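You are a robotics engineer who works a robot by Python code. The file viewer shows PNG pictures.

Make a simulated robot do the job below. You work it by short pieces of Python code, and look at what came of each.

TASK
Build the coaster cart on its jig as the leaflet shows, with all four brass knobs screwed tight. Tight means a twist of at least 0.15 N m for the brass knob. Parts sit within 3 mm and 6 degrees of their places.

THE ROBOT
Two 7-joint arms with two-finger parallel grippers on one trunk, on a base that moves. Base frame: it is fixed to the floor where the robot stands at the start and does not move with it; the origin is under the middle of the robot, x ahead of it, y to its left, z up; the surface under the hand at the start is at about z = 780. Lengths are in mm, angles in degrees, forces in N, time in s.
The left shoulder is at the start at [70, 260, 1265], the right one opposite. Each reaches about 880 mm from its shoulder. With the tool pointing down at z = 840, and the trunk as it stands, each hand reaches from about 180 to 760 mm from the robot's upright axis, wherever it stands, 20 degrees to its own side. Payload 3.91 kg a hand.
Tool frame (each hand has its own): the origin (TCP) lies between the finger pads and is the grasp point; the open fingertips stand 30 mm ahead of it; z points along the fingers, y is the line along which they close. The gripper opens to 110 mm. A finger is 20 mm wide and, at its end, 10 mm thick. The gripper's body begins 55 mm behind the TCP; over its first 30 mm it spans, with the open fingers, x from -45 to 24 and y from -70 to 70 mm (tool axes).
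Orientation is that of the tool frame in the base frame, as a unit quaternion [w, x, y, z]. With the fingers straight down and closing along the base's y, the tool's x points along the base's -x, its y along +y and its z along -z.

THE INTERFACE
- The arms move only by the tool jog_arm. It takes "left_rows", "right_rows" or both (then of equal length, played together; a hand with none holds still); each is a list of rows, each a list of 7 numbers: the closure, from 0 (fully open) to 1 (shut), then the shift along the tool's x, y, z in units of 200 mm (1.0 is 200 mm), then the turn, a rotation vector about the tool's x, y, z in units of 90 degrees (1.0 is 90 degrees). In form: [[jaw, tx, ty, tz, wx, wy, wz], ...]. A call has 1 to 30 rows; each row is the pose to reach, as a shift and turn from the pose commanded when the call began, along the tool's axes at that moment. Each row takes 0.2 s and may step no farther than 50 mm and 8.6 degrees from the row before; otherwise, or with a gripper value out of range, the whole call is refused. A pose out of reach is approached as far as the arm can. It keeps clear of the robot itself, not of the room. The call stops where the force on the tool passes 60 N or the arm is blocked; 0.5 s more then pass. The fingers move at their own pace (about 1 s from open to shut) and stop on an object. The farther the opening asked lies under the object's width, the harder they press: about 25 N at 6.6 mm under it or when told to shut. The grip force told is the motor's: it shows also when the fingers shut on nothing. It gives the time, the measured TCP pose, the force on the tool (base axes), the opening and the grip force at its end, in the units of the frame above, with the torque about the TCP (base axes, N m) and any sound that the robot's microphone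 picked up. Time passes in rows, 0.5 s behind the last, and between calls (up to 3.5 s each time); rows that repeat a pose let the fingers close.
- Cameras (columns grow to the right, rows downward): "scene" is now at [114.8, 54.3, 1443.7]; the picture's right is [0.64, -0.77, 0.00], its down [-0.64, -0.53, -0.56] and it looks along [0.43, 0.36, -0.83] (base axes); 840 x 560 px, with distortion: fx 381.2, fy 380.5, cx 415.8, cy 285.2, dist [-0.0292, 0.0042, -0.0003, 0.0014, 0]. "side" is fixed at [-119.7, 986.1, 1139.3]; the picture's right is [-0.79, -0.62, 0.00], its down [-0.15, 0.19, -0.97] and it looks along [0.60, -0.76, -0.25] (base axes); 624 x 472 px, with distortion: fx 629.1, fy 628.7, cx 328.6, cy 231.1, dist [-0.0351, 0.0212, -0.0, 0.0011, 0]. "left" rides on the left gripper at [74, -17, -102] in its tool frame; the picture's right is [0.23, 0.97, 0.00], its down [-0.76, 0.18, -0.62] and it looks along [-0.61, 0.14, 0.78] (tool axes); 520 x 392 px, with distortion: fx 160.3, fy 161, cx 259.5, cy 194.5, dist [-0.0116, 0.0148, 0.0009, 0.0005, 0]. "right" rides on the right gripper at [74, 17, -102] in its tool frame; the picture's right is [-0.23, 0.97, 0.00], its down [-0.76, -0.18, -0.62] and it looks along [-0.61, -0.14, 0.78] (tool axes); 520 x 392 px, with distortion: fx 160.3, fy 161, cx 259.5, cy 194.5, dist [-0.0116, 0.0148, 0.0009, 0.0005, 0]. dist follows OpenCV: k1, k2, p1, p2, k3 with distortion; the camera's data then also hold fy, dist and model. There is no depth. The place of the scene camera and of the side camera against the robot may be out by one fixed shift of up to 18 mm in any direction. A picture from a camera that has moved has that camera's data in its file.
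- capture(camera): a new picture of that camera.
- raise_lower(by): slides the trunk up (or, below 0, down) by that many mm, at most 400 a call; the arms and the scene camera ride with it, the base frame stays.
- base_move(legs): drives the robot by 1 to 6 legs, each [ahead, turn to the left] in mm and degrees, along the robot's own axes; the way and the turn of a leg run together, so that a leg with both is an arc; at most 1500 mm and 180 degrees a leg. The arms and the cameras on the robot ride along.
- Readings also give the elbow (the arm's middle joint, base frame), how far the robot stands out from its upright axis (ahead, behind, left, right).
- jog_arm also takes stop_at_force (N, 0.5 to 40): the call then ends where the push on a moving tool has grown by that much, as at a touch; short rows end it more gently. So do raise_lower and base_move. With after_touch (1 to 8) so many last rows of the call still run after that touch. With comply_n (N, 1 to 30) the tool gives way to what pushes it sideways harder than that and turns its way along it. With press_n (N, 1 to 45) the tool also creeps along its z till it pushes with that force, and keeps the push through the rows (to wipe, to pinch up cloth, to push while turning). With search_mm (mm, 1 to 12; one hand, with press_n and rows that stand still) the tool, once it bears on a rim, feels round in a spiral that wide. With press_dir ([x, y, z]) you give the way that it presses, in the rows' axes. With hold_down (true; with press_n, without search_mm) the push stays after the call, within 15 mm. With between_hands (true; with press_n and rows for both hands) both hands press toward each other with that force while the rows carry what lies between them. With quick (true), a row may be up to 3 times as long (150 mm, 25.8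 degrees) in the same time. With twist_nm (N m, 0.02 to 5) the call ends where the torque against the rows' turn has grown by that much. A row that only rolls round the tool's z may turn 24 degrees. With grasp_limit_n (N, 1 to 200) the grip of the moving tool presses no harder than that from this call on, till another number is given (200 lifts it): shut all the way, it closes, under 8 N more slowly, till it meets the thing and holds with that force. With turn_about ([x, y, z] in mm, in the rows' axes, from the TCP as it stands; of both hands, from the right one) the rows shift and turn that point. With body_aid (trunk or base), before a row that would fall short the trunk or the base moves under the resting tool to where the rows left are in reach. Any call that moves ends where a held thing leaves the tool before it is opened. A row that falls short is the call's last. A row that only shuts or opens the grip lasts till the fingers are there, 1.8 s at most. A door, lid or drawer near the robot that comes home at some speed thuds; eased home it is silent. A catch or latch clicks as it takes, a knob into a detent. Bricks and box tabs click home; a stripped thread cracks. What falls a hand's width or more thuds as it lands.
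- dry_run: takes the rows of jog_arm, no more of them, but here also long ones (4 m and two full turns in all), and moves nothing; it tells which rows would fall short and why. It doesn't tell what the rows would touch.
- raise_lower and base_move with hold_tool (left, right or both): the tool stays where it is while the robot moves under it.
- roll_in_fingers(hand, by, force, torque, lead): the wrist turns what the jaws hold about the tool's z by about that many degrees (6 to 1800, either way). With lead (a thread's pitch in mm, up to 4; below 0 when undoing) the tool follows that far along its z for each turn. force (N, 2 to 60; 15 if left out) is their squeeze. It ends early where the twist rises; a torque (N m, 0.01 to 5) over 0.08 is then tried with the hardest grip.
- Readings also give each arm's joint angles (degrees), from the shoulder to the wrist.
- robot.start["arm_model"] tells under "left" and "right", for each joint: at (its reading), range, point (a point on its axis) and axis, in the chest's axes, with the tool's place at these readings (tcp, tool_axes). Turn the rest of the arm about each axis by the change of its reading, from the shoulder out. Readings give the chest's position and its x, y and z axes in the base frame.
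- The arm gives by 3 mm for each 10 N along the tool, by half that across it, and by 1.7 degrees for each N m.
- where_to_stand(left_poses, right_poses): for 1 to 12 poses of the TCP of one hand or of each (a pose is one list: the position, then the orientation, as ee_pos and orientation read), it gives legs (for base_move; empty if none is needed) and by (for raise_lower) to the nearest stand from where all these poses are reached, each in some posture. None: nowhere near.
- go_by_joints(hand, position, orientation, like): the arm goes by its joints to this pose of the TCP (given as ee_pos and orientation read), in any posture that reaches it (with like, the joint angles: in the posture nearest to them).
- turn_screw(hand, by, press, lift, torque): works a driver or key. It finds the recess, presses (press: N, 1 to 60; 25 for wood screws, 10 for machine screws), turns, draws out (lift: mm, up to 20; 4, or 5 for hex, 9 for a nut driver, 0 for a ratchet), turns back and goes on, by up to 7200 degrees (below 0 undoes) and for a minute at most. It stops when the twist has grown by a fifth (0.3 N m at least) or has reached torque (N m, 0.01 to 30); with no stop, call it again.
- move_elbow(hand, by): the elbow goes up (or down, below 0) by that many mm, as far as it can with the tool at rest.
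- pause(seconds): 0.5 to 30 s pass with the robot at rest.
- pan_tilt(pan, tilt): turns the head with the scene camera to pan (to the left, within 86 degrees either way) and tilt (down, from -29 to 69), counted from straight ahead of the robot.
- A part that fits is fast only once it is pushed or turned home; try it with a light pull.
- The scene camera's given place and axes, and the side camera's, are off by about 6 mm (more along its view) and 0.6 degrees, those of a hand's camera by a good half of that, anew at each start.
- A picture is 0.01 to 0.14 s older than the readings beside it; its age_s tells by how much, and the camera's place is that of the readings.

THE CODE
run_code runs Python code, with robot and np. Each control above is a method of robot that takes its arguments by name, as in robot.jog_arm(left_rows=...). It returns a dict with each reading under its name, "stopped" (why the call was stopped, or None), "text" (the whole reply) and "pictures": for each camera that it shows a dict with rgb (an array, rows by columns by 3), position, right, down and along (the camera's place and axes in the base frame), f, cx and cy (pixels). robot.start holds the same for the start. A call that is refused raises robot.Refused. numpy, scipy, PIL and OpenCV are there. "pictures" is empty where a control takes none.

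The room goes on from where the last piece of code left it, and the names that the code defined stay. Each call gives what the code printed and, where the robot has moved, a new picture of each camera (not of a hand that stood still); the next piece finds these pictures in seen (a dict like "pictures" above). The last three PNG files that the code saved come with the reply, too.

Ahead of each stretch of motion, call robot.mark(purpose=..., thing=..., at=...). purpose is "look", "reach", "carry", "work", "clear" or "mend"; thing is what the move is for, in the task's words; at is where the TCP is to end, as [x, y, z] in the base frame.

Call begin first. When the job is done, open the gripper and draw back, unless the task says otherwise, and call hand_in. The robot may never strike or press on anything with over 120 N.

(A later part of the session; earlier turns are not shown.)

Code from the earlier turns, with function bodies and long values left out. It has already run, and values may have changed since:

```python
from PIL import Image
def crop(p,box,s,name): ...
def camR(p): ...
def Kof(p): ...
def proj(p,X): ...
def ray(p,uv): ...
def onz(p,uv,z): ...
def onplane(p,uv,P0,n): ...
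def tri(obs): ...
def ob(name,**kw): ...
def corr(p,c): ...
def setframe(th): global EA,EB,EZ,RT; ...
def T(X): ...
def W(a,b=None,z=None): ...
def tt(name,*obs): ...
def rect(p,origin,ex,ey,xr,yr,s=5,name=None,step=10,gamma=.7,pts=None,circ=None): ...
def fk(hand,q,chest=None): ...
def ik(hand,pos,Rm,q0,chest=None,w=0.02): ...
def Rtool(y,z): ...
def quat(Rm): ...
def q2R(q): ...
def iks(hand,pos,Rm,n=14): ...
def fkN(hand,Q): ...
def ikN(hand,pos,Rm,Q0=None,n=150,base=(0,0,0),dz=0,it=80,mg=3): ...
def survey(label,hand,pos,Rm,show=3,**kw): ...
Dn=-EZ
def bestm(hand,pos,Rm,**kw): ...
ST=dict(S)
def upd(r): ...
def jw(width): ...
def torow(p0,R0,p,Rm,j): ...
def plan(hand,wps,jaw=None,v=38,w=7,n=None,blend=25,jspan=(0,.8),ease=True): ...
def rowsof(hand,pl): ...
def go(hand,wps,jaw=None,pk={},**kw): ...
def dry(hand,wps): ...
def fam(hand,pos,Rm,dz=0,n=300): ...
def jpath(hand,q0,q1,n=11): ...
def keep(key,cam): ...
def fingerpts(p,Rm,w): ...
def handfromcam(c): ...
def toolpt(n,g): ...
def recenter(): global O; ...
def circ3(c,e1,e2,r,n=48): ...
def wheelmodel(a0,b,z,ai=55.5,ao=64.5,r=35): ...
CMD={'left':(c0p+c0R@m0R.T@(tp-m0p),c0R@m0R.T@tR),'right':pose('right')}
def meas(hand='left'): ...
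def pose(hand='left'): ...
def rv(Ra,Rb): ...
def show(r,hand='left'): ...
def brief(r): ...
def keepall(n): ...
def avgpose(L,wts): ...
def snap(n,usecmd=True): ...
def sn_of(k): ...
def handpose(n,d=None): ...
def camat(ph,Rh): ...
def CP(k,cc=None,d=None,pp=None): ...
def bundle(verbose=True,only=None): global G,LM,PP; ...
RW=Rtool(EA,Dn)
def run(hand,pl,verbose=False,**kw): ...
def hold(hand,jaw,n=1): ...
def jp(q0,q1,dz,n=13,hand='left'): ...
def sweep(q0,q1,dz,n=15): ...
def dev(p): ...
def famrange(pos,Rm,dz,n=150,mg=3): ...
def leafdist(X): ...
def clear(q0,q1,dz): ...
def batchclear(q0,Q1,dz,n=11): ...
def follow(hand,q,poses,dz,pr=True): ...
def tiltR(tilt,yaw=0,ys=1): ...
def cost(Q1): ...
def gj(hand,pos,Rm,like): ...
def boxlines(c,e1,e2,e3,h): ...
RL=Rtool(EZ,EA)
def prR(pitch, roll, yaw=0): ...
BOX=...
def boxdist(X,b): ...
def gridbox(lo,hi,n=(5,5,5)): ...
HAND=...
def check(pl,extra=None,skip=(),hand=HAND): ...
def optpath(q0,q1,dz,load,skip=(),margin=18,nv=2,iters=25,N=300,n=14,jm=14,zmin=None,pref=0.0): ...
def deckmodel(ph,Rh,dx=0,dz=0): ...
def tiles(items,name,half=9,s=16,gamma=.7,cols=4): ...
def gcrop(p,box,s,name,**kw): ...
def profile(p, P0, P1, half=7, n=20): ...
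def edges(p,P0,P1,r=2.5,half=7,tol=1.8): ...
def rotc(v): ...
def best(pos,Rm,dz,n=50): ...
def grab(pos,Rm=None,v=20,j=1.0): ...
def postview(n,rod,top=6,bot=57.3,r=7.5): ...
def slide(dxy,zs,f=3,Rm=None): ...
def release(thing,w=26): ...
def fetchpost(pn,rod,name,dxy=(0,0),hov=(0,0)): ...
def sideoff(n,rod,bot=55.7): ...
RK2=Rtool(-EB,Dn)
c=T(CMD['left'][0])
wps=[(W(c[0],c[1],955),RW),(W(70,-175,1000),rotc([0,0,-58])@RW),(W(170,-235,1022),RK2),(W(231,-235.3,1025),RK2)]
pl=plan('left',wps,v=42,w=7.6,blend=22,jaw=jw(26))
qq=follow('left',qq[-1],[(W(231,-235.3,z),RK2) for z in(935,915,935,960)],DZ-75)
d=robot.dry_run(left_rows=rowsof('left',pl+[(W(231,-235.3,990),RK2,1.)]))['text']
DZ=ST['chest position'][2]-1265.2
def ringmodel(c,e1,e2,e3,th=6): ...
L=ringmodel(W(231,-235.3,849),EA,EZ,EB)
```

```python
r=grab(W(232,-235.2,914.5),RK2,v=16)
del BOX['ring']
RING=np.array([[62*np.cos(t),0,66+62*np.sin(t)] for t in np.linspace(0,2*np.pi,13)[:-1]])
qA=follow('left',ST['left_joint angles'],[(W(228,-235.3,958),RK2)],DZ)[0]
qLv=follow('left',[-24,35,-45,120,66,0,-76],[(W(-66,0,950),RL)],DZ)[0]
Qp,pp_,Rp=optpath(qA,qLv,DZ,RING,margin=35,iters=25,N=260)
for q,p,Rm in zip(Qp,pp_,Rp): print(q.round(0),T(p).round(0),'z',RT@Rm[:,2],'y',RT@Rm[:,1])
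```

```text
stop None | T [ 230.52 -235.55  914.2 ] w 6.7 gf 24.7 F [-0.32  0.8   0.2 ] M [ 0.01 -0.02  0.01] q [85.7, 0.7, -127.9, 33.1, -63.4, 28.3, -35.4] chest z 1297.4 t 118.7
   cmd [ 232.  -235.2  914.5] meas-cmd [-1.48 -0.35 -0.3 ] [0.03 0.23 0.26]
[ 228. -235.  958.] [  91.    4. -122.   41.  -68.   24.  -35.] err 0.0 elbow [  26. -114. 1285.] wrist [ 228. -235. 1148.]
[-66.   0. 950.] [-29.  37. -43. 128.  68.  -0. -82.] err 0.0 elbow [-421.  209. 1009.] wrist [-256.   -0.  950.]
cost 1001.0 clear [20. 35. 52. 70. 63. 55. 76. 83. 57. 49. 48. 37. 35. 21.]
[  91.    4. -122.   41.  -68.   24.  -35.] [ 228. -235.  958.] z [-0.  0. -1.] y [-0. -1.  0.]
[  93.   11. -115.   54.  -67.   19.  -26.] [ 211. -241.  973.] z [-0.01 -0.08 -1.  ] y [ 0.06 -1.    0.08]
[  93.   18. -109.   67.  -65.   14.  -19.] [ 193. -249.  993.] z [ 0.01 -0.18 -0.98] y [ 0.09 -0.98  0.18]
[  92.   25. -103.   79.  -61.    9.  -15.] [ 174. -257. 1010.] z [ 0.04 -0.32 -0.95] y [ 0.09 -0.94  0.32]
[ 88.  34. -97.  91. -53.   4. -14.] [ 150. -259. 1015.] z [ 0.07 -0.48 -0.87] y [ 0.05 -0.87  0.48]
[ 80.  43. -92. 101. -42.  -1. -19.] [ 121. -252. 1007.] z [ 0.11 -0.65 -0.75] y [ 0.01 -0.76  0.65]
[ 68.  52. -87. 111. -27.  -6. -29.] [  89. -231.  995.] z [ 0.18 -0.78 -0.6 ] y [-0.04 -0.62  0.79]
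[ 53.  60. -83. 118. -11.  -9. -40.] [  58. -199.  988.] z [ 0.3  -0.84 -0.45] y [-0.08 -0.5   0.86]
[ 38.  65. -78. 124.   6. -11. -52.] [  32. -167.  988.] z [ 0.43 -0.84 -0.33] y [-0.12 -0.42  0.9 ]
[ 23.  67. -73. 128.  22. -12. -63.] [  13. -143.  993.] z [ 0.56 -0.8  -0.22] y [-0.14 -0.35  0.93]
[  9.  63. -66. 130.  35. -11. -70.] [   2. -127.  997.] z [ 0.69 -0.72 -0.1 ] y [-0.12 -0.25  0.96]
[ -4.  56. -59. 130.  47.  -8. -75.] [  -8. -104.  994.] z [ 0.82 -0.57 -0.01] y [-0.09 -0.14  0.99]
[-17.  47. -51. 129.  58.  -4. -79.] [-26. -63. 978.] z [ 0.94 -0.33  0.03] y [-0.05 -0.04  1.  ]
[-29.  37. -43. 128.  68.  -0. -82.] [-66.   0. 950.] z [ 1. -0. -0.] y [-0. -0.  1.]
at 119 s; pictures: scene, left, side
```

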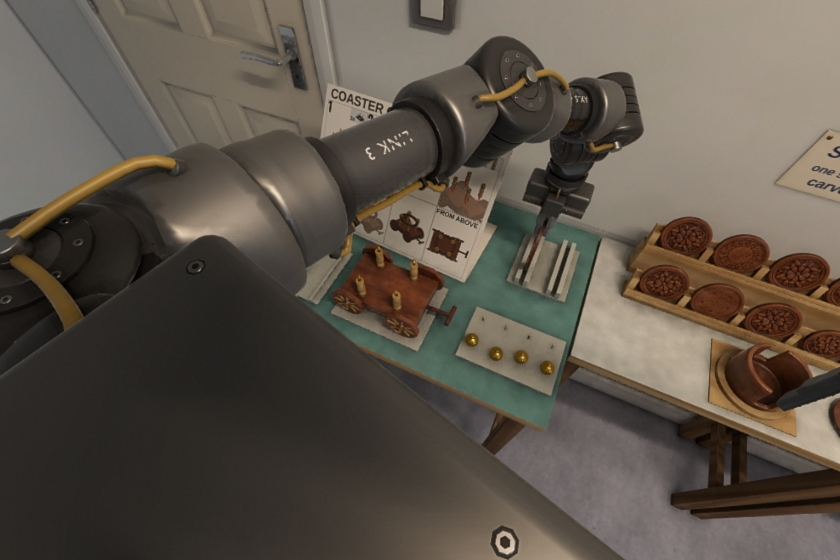

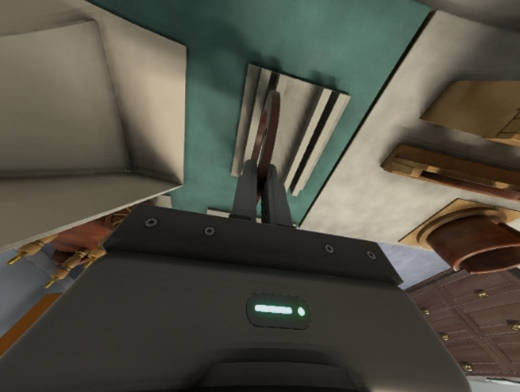

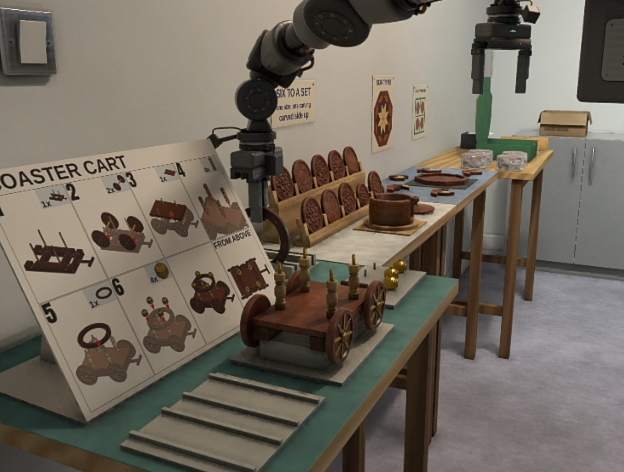

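```python
wps=[(W(231,-235.3,955),RK2)]+[(pp_[i],Rp[i]) for i in(2,4,6,8,10,12)]+[(W(-64,0,958),RL),(W(-66,0,917),RL)]
pl=plan('left',wps,v=40,w=7.5,blend=22);print(len(pl))
HAND2=np.vstack([HAND,gridbox([60,-45,-175],[125,10,-85],(2,2,3))])
check(pl,RING,hand=HAND2)
qq=follow('left',ST['left_joint angles'],[x[:2] for x in pl],DZ)
d=robot.dry_run(left_rows=rowsof('left',pl+[(W(-66,0,893),RL,1.),(W(-110,0,893),RL,1.)]))['text'];print(d)
```

```text
24
[ 232. -235.  932.] ['hand wall 26', 'load rack -6']
[ 224. -238.  961.] ['hand wall 34', 'load rack 23']
[ 201. -246.  985.] ['hand leaflet 51', 'load rack 49']
[ 182. -252.  999.] ['hand leaflet 58', 'load rack 66']
[ 165. -256. 1008.] ['hand leaflet 53', 'load rack 79']
[ 147. -257. 1012.] ['hand leaflet 41', 'load coasters 77']
[ 129. -249. 1008.] ['hand leaflet 27', 'load coasters 77']
[ 110. -241. 1002.] ['hand leaflet 32', 'load coasters 82']
[  92. -231.  996.] ['hand leaflet 44', 'load coasters 91']
[  73. -212.  993.] ['hand leaflet 65', 'load coasters 109']
[  54. -191.  991.] ['hand rods 80', 'load leaflet 122']
[  35. -170.  989.] ['hand rods 60', 'load leaflet 117']
[  23. -155.  991.] ['hand rods 54', 'load leaflet 115']
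[  13. -141.  994.] ['hand rods 49', 'load leaflet 114']
[   3. -128.  996.] ['hand rods 43', 'load leaflet 113']
[  -5. -113.  993.] ['hand rods 37', 'load rods 108']
[-11. -98. 988.] ['hand rods 28', 'load rods 94']
[-17. -82. 984.] ['hand rods 23', 'load rods 83']
[-24. -67. 979.] ['hand rods 26', 'load rods 74']
[-36. -46. 972.] ['hand rods 40', 'load rods 66']
[-51. -22. 965.] ['hand rods 33', 'load rods 58']
[-63.  -3. 951.] ['hand rods 19', 'load rods 45']
[-65.   0. 929.] ['hand rods -3', 'load rods 25']
[-66.   0. 917.] ['hand rods -5', 'load rods 16']
[ 232. -235.  932.] [  88.    2. -126.   35.  -65.   27.  -36.] err 0.0 elbow [  21. -127. 1264.] wrist [ 232. -235. 1122.]
[ 224. -238.  961.] [  91.    7. -118.   45.  -68.   21.  -33.] err 0.0 elbow [  30.  -97. 1288.] wrist [ 223. -231. 1151.]
[ 201. -246.  985.] [  92.   16. -107.   61.  -68.   13.  -24.] err 0.0 elbow [  37.  -41. 1300.] wrist [ 199. -219. 1173.]
[ 182. -252.  999.] [  91.   23. -102.   74.  -65.    9.  -19.] err 0.0 elbow [  36.    6. 1298.] wrist [ 176. -202. 1182.]
[ 165. -256. 1008.] [ 89.  29. -98.  84. -60.   5. -16.] err 0.0 elbow [  30.   46. 1288.] wrist [ 155. -183. 1183.]
[ 147. -257. 1012.] [ 86.  35. -95.  92. -54.   2. -15.] err 0.0 elbow [  21.   83. 1273.] wrist [ 132. -163. 1177.]
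[ 129. -249. 1008.] [ 81.  41. -92. 100. -46.  -2. -17.] err 0.0 elbow [   4.  122. 1251.] wrist [ 107. -136. 1159.]
[ 110. -241. 1002.] [ 76.  47. -90. 106. -38.  -5. -21.] err 0.0 elbow [ -16.  156. 1228.] wrist [  83. -110. 1137.]
[  92. -231.  996.] [ 69.  52. -89. 110. -28.  -6. -27.] err 0.0 elbow [ -41.  187. 1207.] wrist [  58.  -86. 1114.]
[  73. -212.  993.] [ 62.  57. -88. 116. -18. -10. -33.] err 0.0 elbow [ -71.  218. 1191.] wrist [  24.  -59. 1094.]
[  54. -191.  991.] [ 54.  62. -87. 121.  -6. -12. -41.] err 0.0 elbow [-104.  245. 1178.] wrist [ -12.  -33. 1074.]
[  35. -170.  989.] [ 45.  65. -87. 124.   8. -12. -50.] err 0.0 elbow [-134.  264. 1167.] wrist [ -46.  -11. 1055.]
[  23. -155.  991.] [ 37.  66. -86. 126.  20. -13. -57.] err 0.0 elbow [-156.  274. 1156.] wrist [ -75.    0. 1041.]
[  13. -141.  994.] [ 30.  66. -86. 128.  32. -13. -63.] err 0.0 elbow [-173.  277. 1142.] wrist [-102.    6. 1029.]
[   3. -128.  996.] [ 23.  65. -86. 129.  44. -11. -69.] err 0.0 elbow [-190.  276. 1125.] wrist [-128.    9. 1017.]
[  -5. -113.  993.] [ 17.  63. -85. 130.  53. -10. -73.] err 0.0 elbow [-206.  273. 1106.] wrist [-149.   10. 1005.]
[-11. -98. 988.] [ 11.  60. -83. 130.  61.  -9. -76.] err 0.0 elbow [-223.  266. 1086.] wrist [-169.    8.  994.]
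[-17. -82. 984.] [  6.  57. -81. 130.  68.  -7. -77.] err 0.0 elbow [-243.  258. 1066.] wrist [-186.    5.  983.]
[-24. -67. 979.] [  1.  53. -78. 129.  74.  -5. -79.] err 0.0 elbow [-265.  249. 1047.] wrist [-202.    1.  974.]
[-36. -46. 972.] [ -5.  50. -74. 129.  79.  -4. -81.] err 0.0 elbow [-292.  242. 1032.] wrist [-221.   -0.  967.]
[-51. -22. 965.] [-12.  47. -67. 130.  81.  -3. -82.] err 0.0 elbow [-329.  234. 1021.] wrist [-240.   -0.  962.]
[-63.  -3. 951.] [-19.  43. -60. 128.  81.  -1. -82.] err 0.0 elbow [-364.  224. 1012.] wrist [-253.   -0.  950.]
[-65.   0. 929.] [-21.  40. -56. 123.  79.   0. -78.] err 0.0 elbow [-379.  216. 1007.] wrist [-255.   -0.  929.]
[-66.   0. 917.] [-22.  39. -54. 120.  76.   1. -76.] err 0.0 elbow [-388.  211. 1004.] wrist [-256.   -0.  917.]
every row is in reach
at 119 s; pictures: scene, side
```

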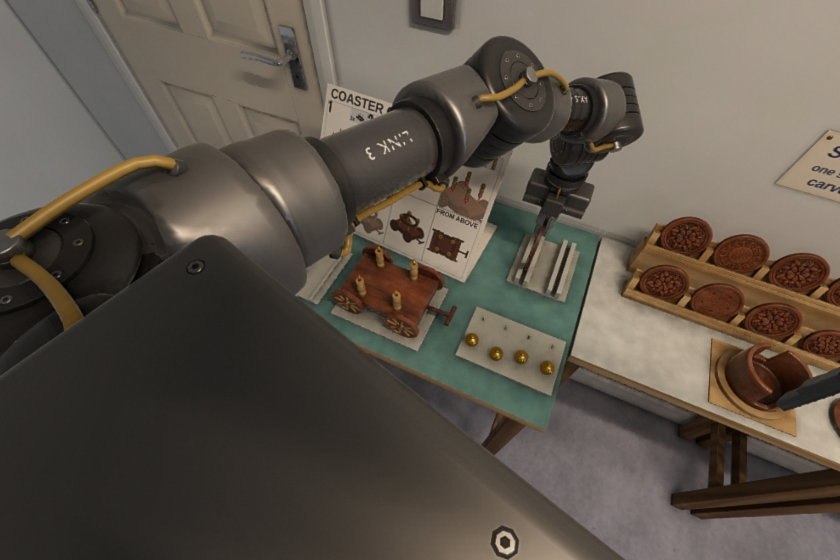

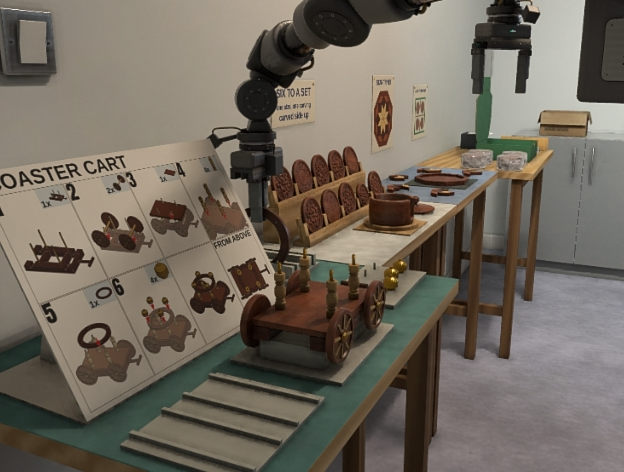

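```python
off={2:(-8,0,0),4:(-22,0,0),6:(-18,0,0),8:(-10,0,3),10:(-10,0,8),12:(-10,0,8)}
wps=[(W(231,-235.3,955),RK2)]+[(pp_[i]+RT.T@np.array(off[i]),Rp[i]) for i in(2,4,6,8,10,12)]+[(W(-65,0,958),RL),(W(-66,0,917),RL)]
pl=plan('left',wps,v=40,w=7.5,blend=22)
d=robot.dry_run(left_rows=rowsof('left',pl+[(W(-66,0,893),RL,1.),(W(-110,0,893),RL,1.)]))['text'];print(d)
if 'every row' in d:
    robot.mark(purpose='carry',thing='wooden ring',at=list(W(-66,0,894)))
    r=run('left',pl)
```

```text
every row is in reach
stop None | T [-68.81   1.08 915.2 ] w 6.7 gf 25.3 F [-0.02 -0.1  -0.2 ] M [ 0.01 -0.    0.01] q [-20.7, 39.9, -57.2, 119.6, 78.8, 1.2, -75.4] chest z 1297.4 t 123.9
   cmd [-66.   0. 917.] meas-cmd [-2.81  1.08 -1.8 ] [-0.    0.   -0.08]
at 124 s; pictures: scene, left, side
```

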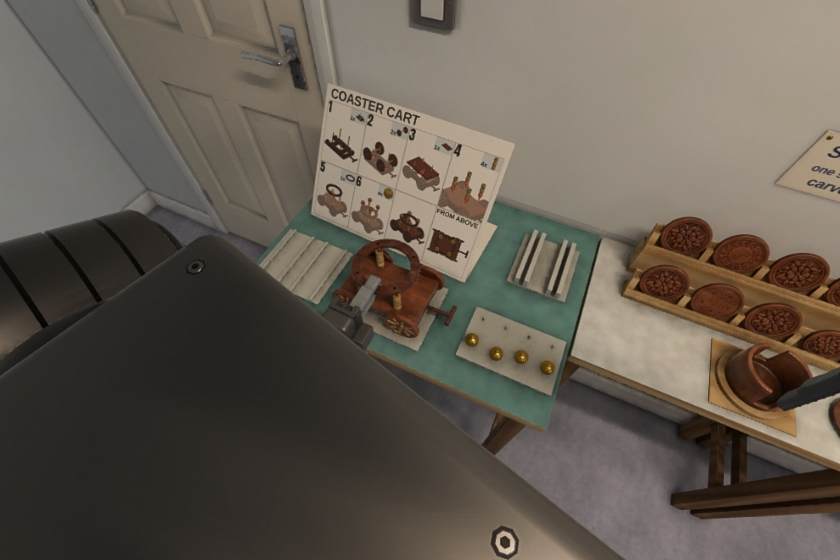

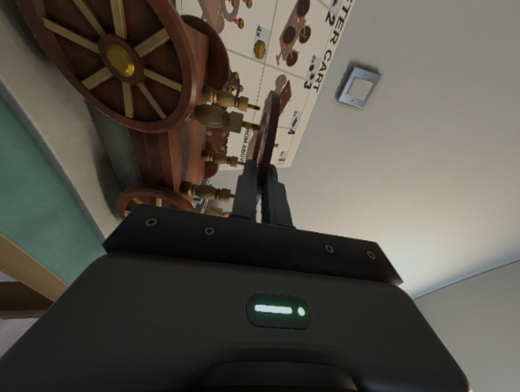

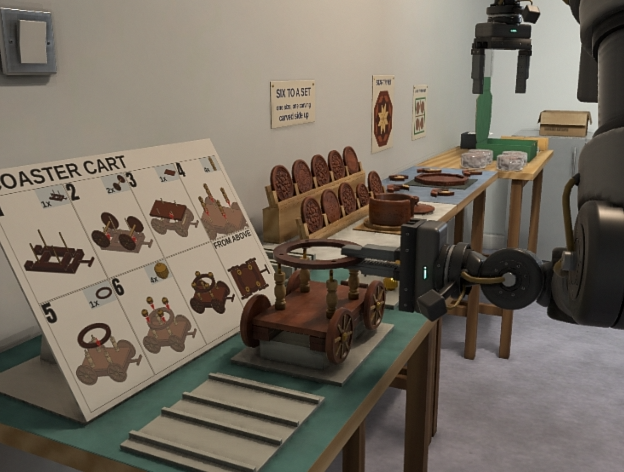

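```python
snap(25);s25,d25,l25=CP('sc25'),CP('sd25'),CP('l25')
gcrop(s25,(342,230,430,310),13,'a.png',gamma=.6)
gcrop(d25,(262,228,382,288),11,'b.png',gamma=.55)
tiles([(s25,proj(s25,LM[n])[0],n) for n in['JNR','JFR','k1','k2','k3','k4','MNL','MNR']]+[(l25,proj(l25,LM[n])[0],n) for n in['NLt','FLt']]+[(l25,proj(l25,LM[n]+7*EZ)[0],n) for n in['NLt','FLt']],'c.png',gamma=.5)
```

```text
ee,cam,fk - cmd: [[-2.8, 1.1, -1.8], [-4.1, 1.5, -0.4], [-5.0, 0.1, -2.6]] [[-0.0, 0.0, -0.08], [-0.01, 0.05, -0.26], [-0.03, 0.05, -0.33]]
at 124 s; pictures: a.png, b.png, c.png
```

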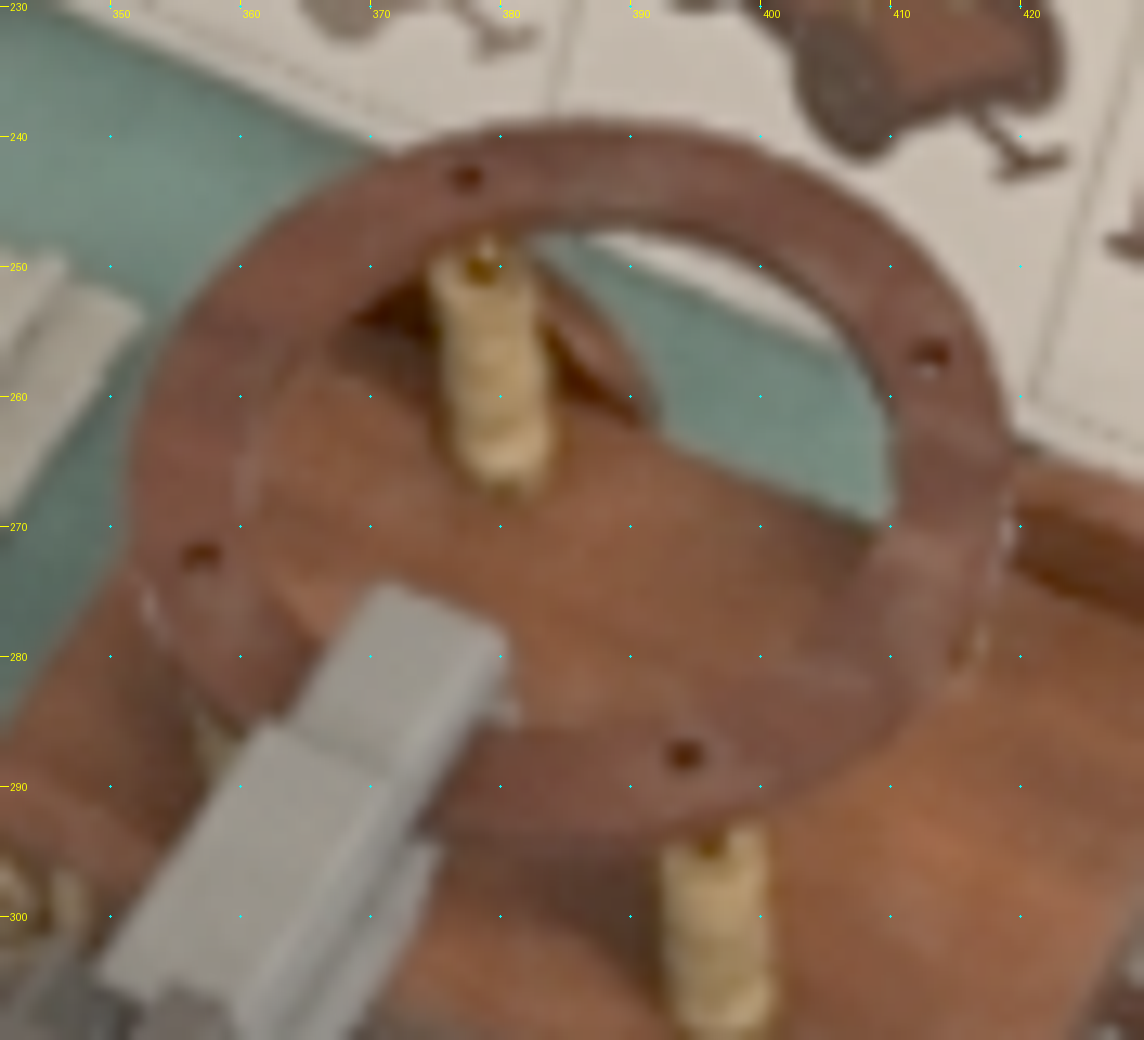

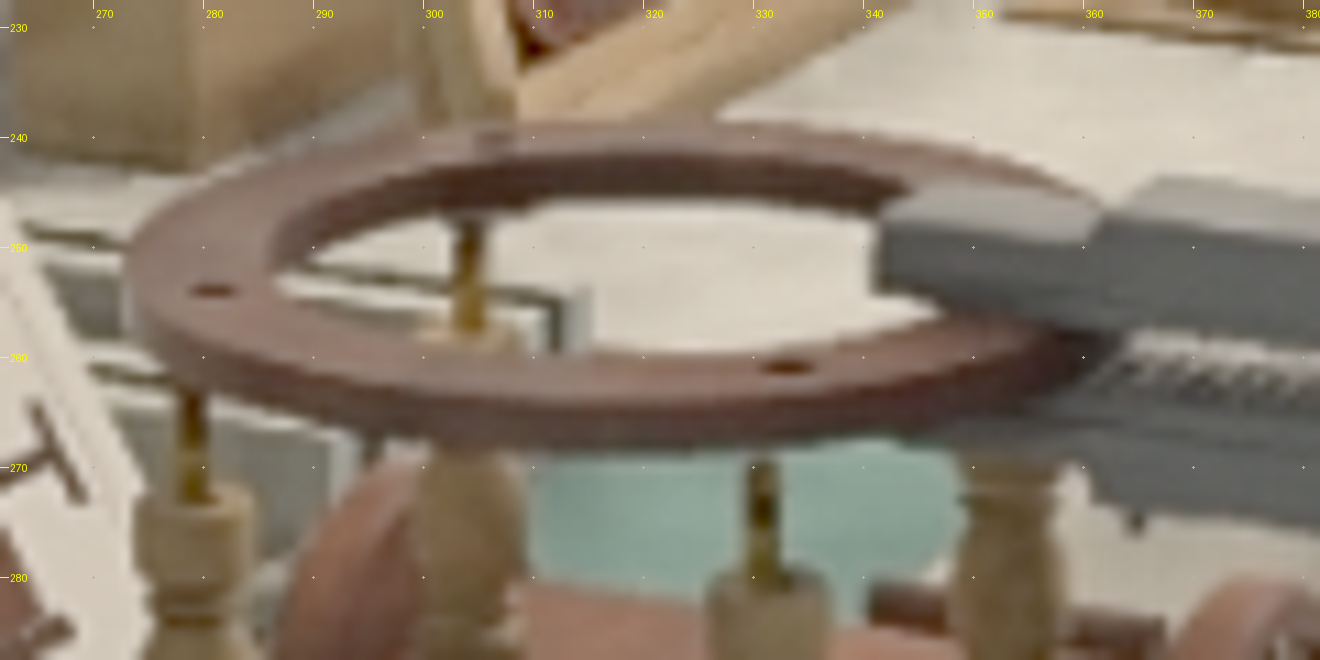

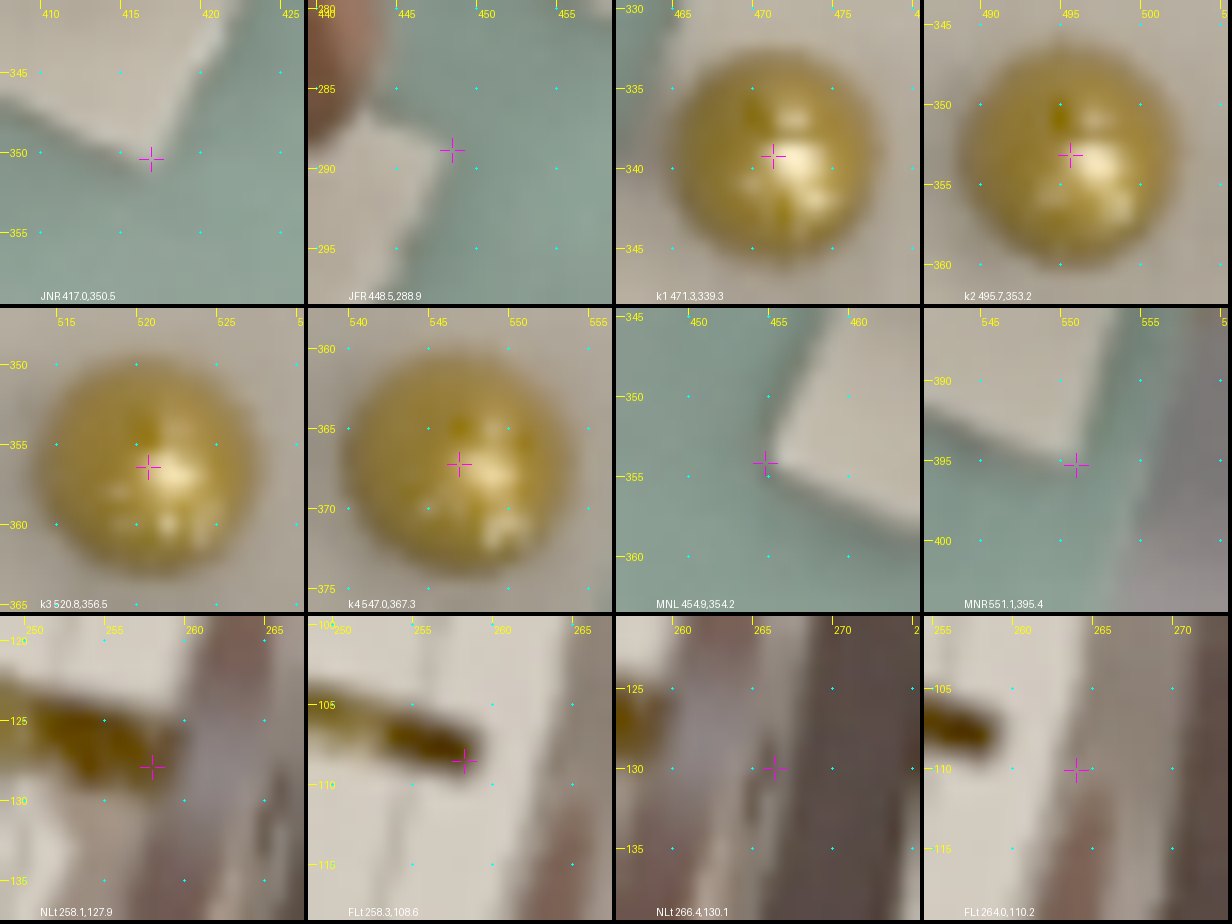

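```python
hs={'FL':(377.4,243.3),'FR':(413.1,256.9),'NL':(357.0,272.5),'NR':(394.2,287.7)}
hd={'FL':(280.8,253.9),'FR':(306.3,240.2),'NL':(333.1,260.9)}
tiles([(s25,uv,n) for n,uv in hs.items()]+[(d25,uv,n) for n,uv in hd.items()],'a.png',gamma=.55)
H={n:tt(n,(s25,hs[n]),(d25,hd[n])) for n in hd}
H['NR']=T(onz(s25,hs['NR'],H['NL'][2]+H['FR'][2]-H['FL'][2]))
def rigid(H):
    A=np.array([H[n][:2] for n in H]);B=np.array([T(LM[n+'t'])[:2] for n in H])
    a=A-A.mean(0);b=B-B.mean(0);th=np.degrees(np.arctan2((a[:,0]*b[:,1]-a[:,1]*b[:,0]).sum(),(a*b).sum()))
    print('hole-rod',dict(zip(H,(A-B).round(2).tolist())),'shift',B.mean(0)-A.mean(0),'yaw',th)
rigid(H);print(H)
t=LM['NLt'];p=l25;v=t-np.array(p['position']);e=np.cross(EZ,v);e/=np.linalg.norm(e)
for uv in[(265.5,131.0),(257.5,127.4)]:
    X=onplane(p,uv,t,np.cross(e,EZ));print('l25',T(X),(X-t)@e,RT@e)
```

```text
FL [ 34.04  37.84 918.24] [array([ 0., -0.]), array([0., 0.])]
FR [ 33.79 -37.44 918.35] [array([-0.,  0.]), array([-0., -0.])]
NL [-41.58  38.52 918.48] [array([-0.,  0.]), array([-0., -0.])]
hole-rod {'FL': [-3.7, 0.08], 'FR': [-3.89, 0.25], 'NL': [-3.85, 0.72], 'NR': [-3.98, 0.91]} shift [ 3.85 -0.49] yaw 0.3060862786952236
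{'FL': array([ 34.04,  37.84, 918.24]), 'FR': array([ 33.79, -37.44, 918.35]), 'NL': array([-41.58,  38.52, 918.48]), 'NR': array([-41.78, -36.88, 918.6 ])}
l25 [-37.97  36.97 912.81] -0.8645725049487127 [0.27 0.96 0.  ]
l25 [-37.66  38.09 905.85] 0.2908999552899102 [0.27 0.96 0.  ]
at 124 s; pictures: a.png
```

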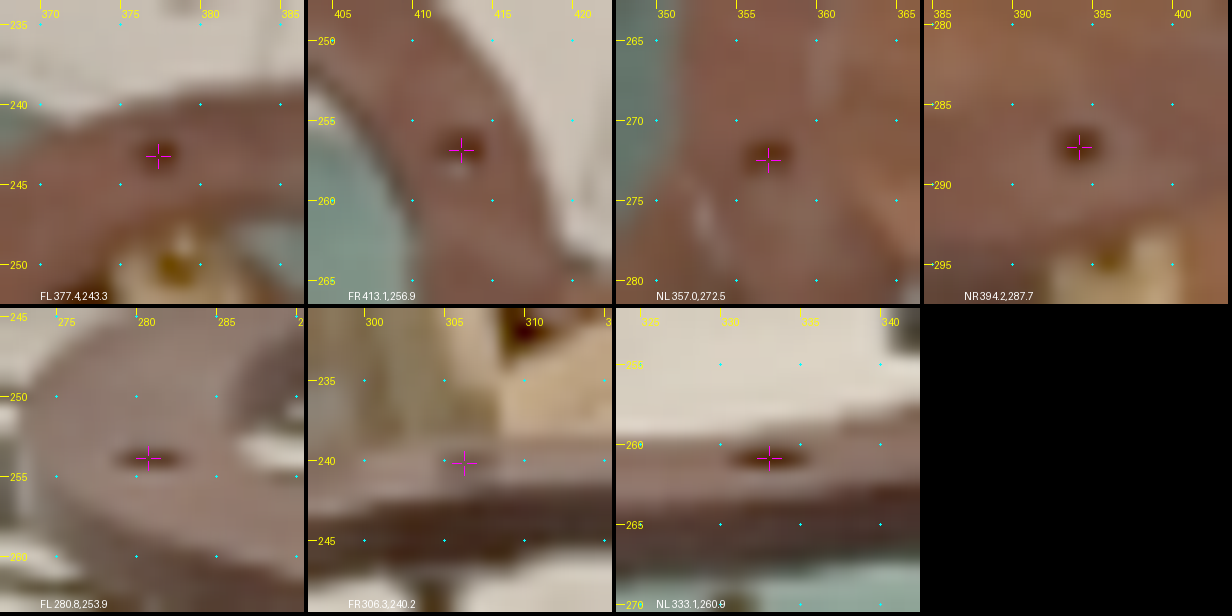

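```python
RD=rotc([.05,-.15,.3])@RL
pR=np.array([-66+3.8,-.5])
r=go('left',[(W(*pR,914.5),RD)],pk=dict(n=2,ease=False))
pl=[(W(*pR,z),RD,1.0) for z in(912.5,910.5,908.5,906,903,900,897,895,893,891)]
r=run('left',pl,stop_at_force=3.5)
```

```text
stop None | T [-65.17  -0.84 913.5 ] w 6.7 gf 25.0 F [-0.36  0.19 -0.3 ] M [ 0.03  0.02 -0.02] q [-22.2, 38.1, -53.2, 119.0, 75.7, 1.2, -75.8] chest z 1299.2 t 124.7
   cmd [-62.2  -0.5 914.5] meas-cmd [-2.97 -0.34 -1.  ] [-0.1   0.21  0.02]
   (cmd put on the line)
stop stopped in row 5 (left hand): the force on the tool changed by as much as was asked; the commanded pose now lies on the row's line, as far along as the tool got | T [-63.69  -0.69 910.6 ] w 6.7 gf 24.7 F [-0.02 -0.1   0.1 ] M [-0.    0.04 -0.04] q [-24.9, 36.1, -47.7, 118.8, 70.9, 1.9, -75.9] chest z 1296.8 t 126.2
   cmd [-62.2   -0.5  910.12] meas-cmd [-1.49 -0.19  0.48] [-0.    0.09  0.02]
left joints allow a turn about the tool's z of: [90.0, -250.0]
stopped in row 5 (left hand): the force on the tool changed by as much as was asked; the commanded pose now lies on the row's line, as far along as the tool got
at 126 s; pictures: scene, left, side
```

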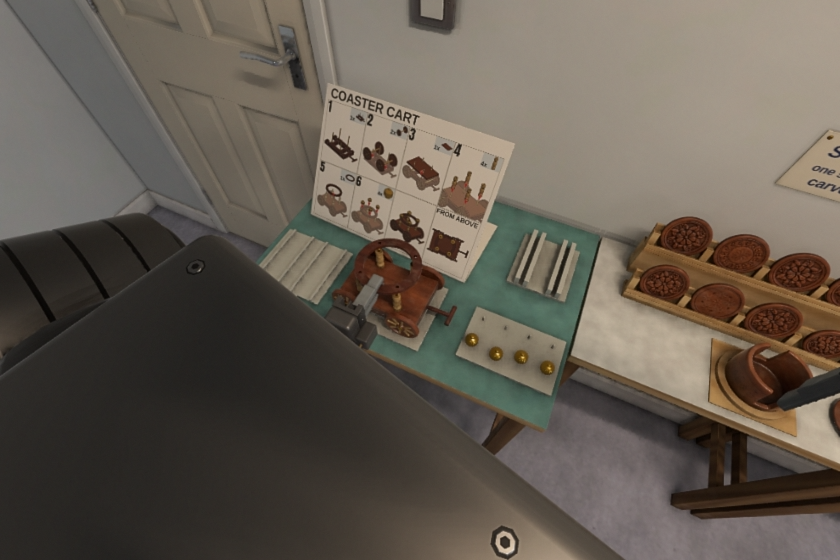

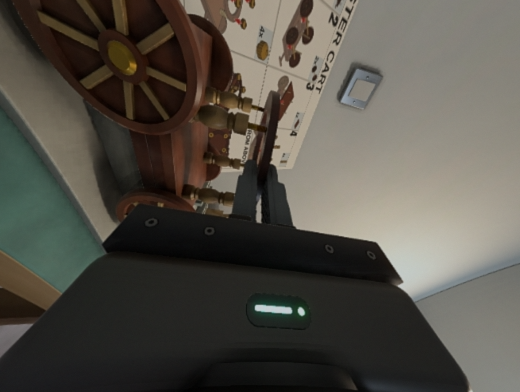

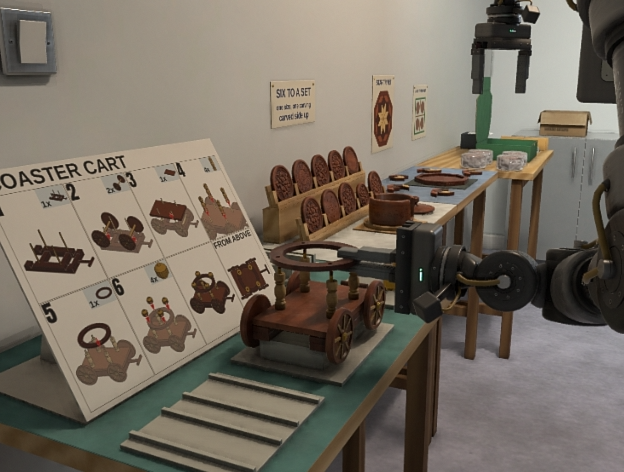

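```python
snap(26);s26,d26,l26=CP('sc26'),CP('sd26'),CP('l26')
zt=913
tiles([(s26,proj(s26,np.r_[LM[n+'t'][:2],zt])[0],n) for n in['FL','FR','NL','NR']]+[(d26,proj(d26,np.r_[LM[n+'t'][:2],zt])[0],n) for n in['FL','FR','NL']]+[(l26,proj(l26,LM[n])[0],n) for n in['NLt','FLt']]+[(s26,proj(s26,LM[n])[0],n) for n in['JFR','k1','MNL']],'a.png',gamma=.55)
gcrop(d26,(262,228,382,288),11,'b.png',gamma=.55)
gcrop(l26,(225,85,295,165),14,'c.png',gamma=.45)
```

```text
ee,cam,fk - cmd: [[-1.5, -0.2, 0.5], [-0.2, 0.0, 0.2], [-1.6, -0.1, -0.5]] [[-0.0, 0.09, 0.02], [-0.23, 0.22, 0.02], [-0.0, 0.22, -0.05]]
at 126 s; pictures: a.png, b.png, c.png
```

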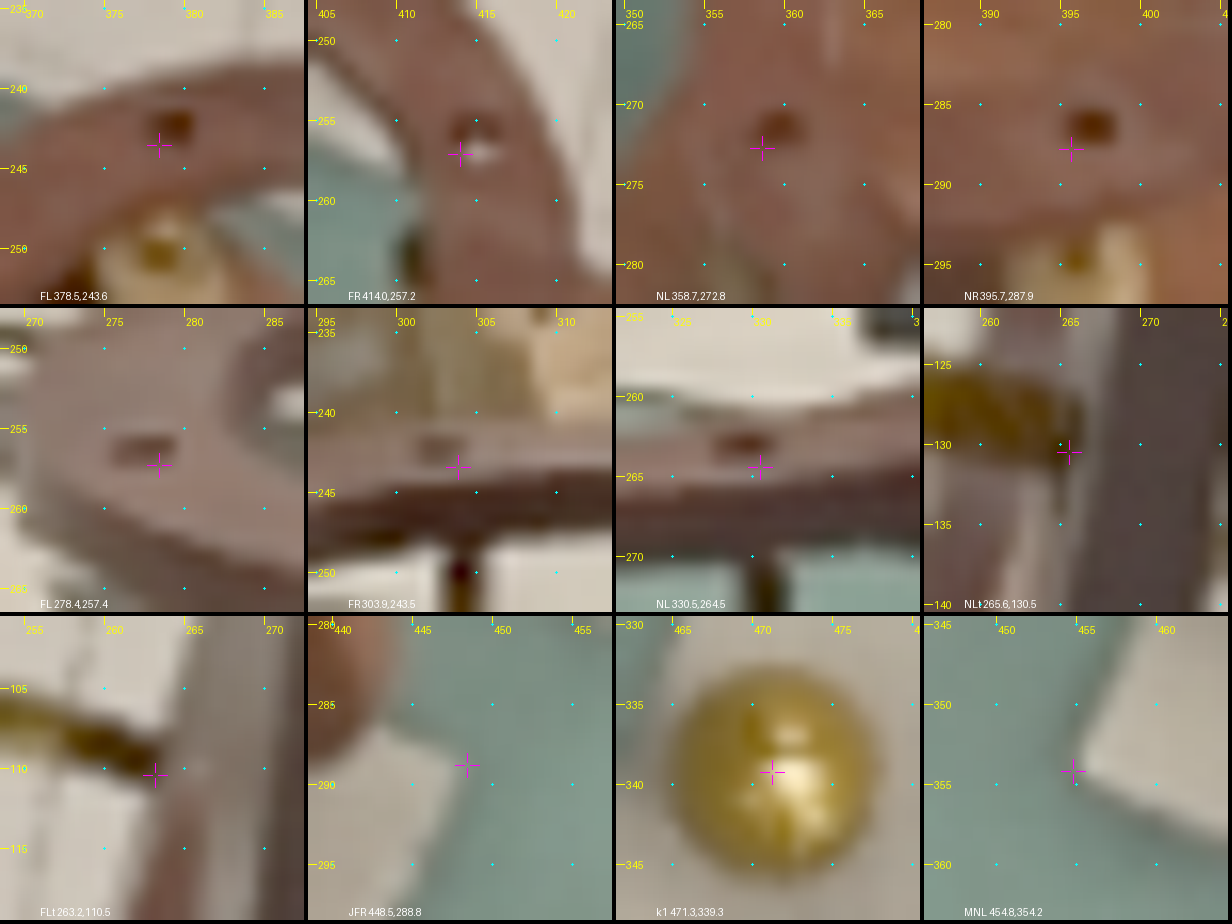

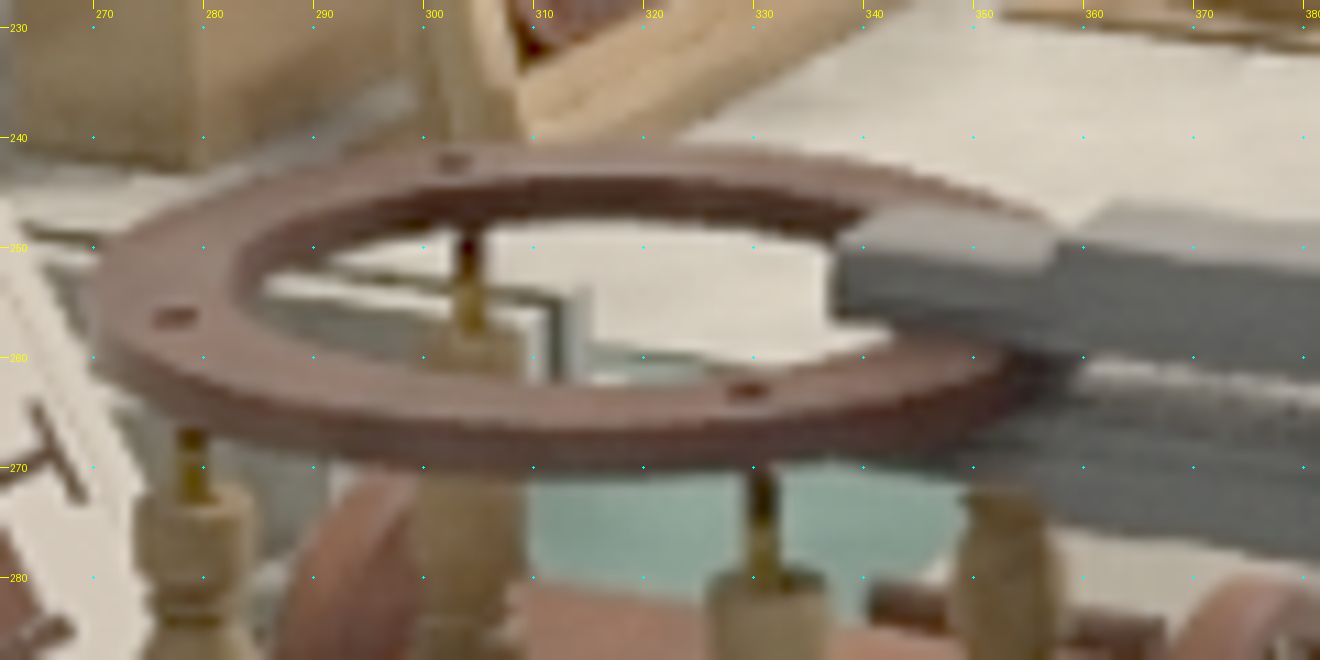

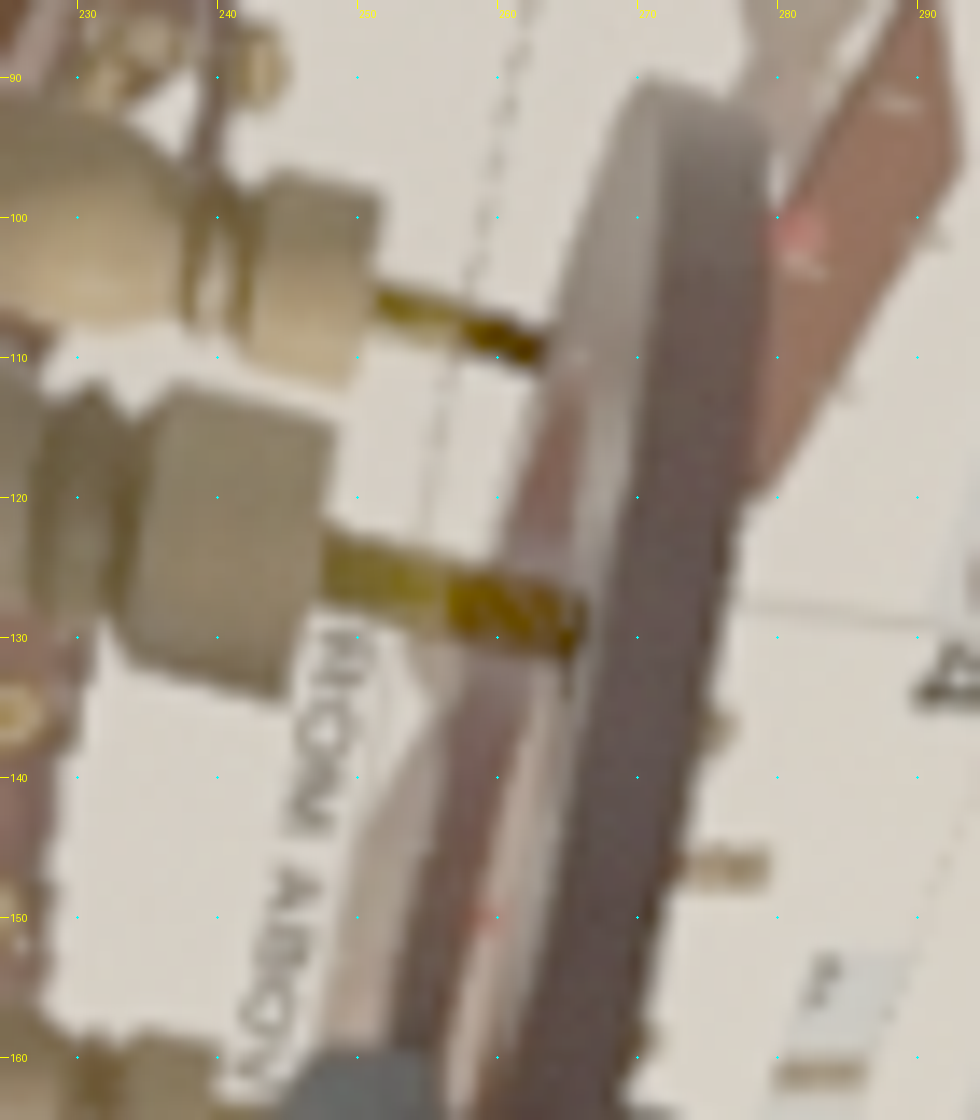

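```python
hs={'FL':(379.3,242.5),'FR':(414.9,256.1),'NL':(359.8,271.6),'NR':(396.9,286.5)}
hd={'FL':(277.5,256.4),'FR':(302.8,242.3),'NL':(329.5,263.0)}
print(CMD['left'], T(CMD['left'][0]))
```

```text
(array([336.8 , 350.24, 910.12]), array([[-0.24, -0.  ,  0.97],
       [ 0.97, -0.  ,  0.24],
       [ 0.  ,  1.  ,  0.  ]])) [-62.2   -0.5  910.12]
at 126 s; pictures: none, as the robot has not moved
```

```python
H={n:tt(n,(s26,hs[n]),(d26,hd[n])) for n in hd}
rigid(H)
for n in hs: print(n,'scene on z 914.5',T(onz(s26,hs[n],914.5)),'rod',T(LM[n+'t']))
for n in hd: print(n,'side on z 914.5',T(onz(d26,hd[n],914.5)))
print('l NL',T(onz(l26,(265.5,131),914.5)))
tiles([(s26,hs[n],n) for n in hs]+[(d26,hd[n],n) for n in hd]+[(l26,(265.5,131),'l')],'a.png',half=8,s=16)
Image.fromarray(seen['left']['rgb']).resize((1300,980),Image.LANCZOS).save('b.png')
gcrop(d26,(250,215,390,330),8,'c.png',gamma=.7)
```

```text
FL [ 39.81  37.01 914.05] [array([-0. ,  0.1]), array([-0.2, -0.1])]
FR [ 39.82 -38.48 914.24] [array([ 0., -0.]), array([0., 0.])]
NL [-35.55  36.5  914.42] [array([-0. ,  0.1]), array([-0.1, -0.1])]
hole-rod {'FL': [2.06, -0.75], 'FR': [2.14, -0.78], 'NL': [2.19, -1.31]} shift [-2.13  0.95] yaw -0.21263393937165623
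FL scene on z 914.5 [ 39.82  36.94 914.5 ] rod [ 37.75  37.76 906.38]
FR scene on z 914.5 [ 39.57 -38.59 914.5 ] rod [ 37.68 -37.69 906.46]
NL scene on z 914.5 [-35.42  36.53 914.5 ] rod [-37.74  37.81 906.38]
NR scene on z 914.5 [-35.2  -38.88 914.5 ] rod [-37.8  -37.78 906.41]
FL side on z 914.5 [ 38.59  38.76 914.5 ]
FR side on z 914.5 [ 39.49 -37.72 914.5 ]
NL side on z 914.5 [-35.88  36.94 914.5 ]
l NL [ 34.1   17.25 914.5 ]
at 126 s; pictures: a.png, b.png, c.png
```

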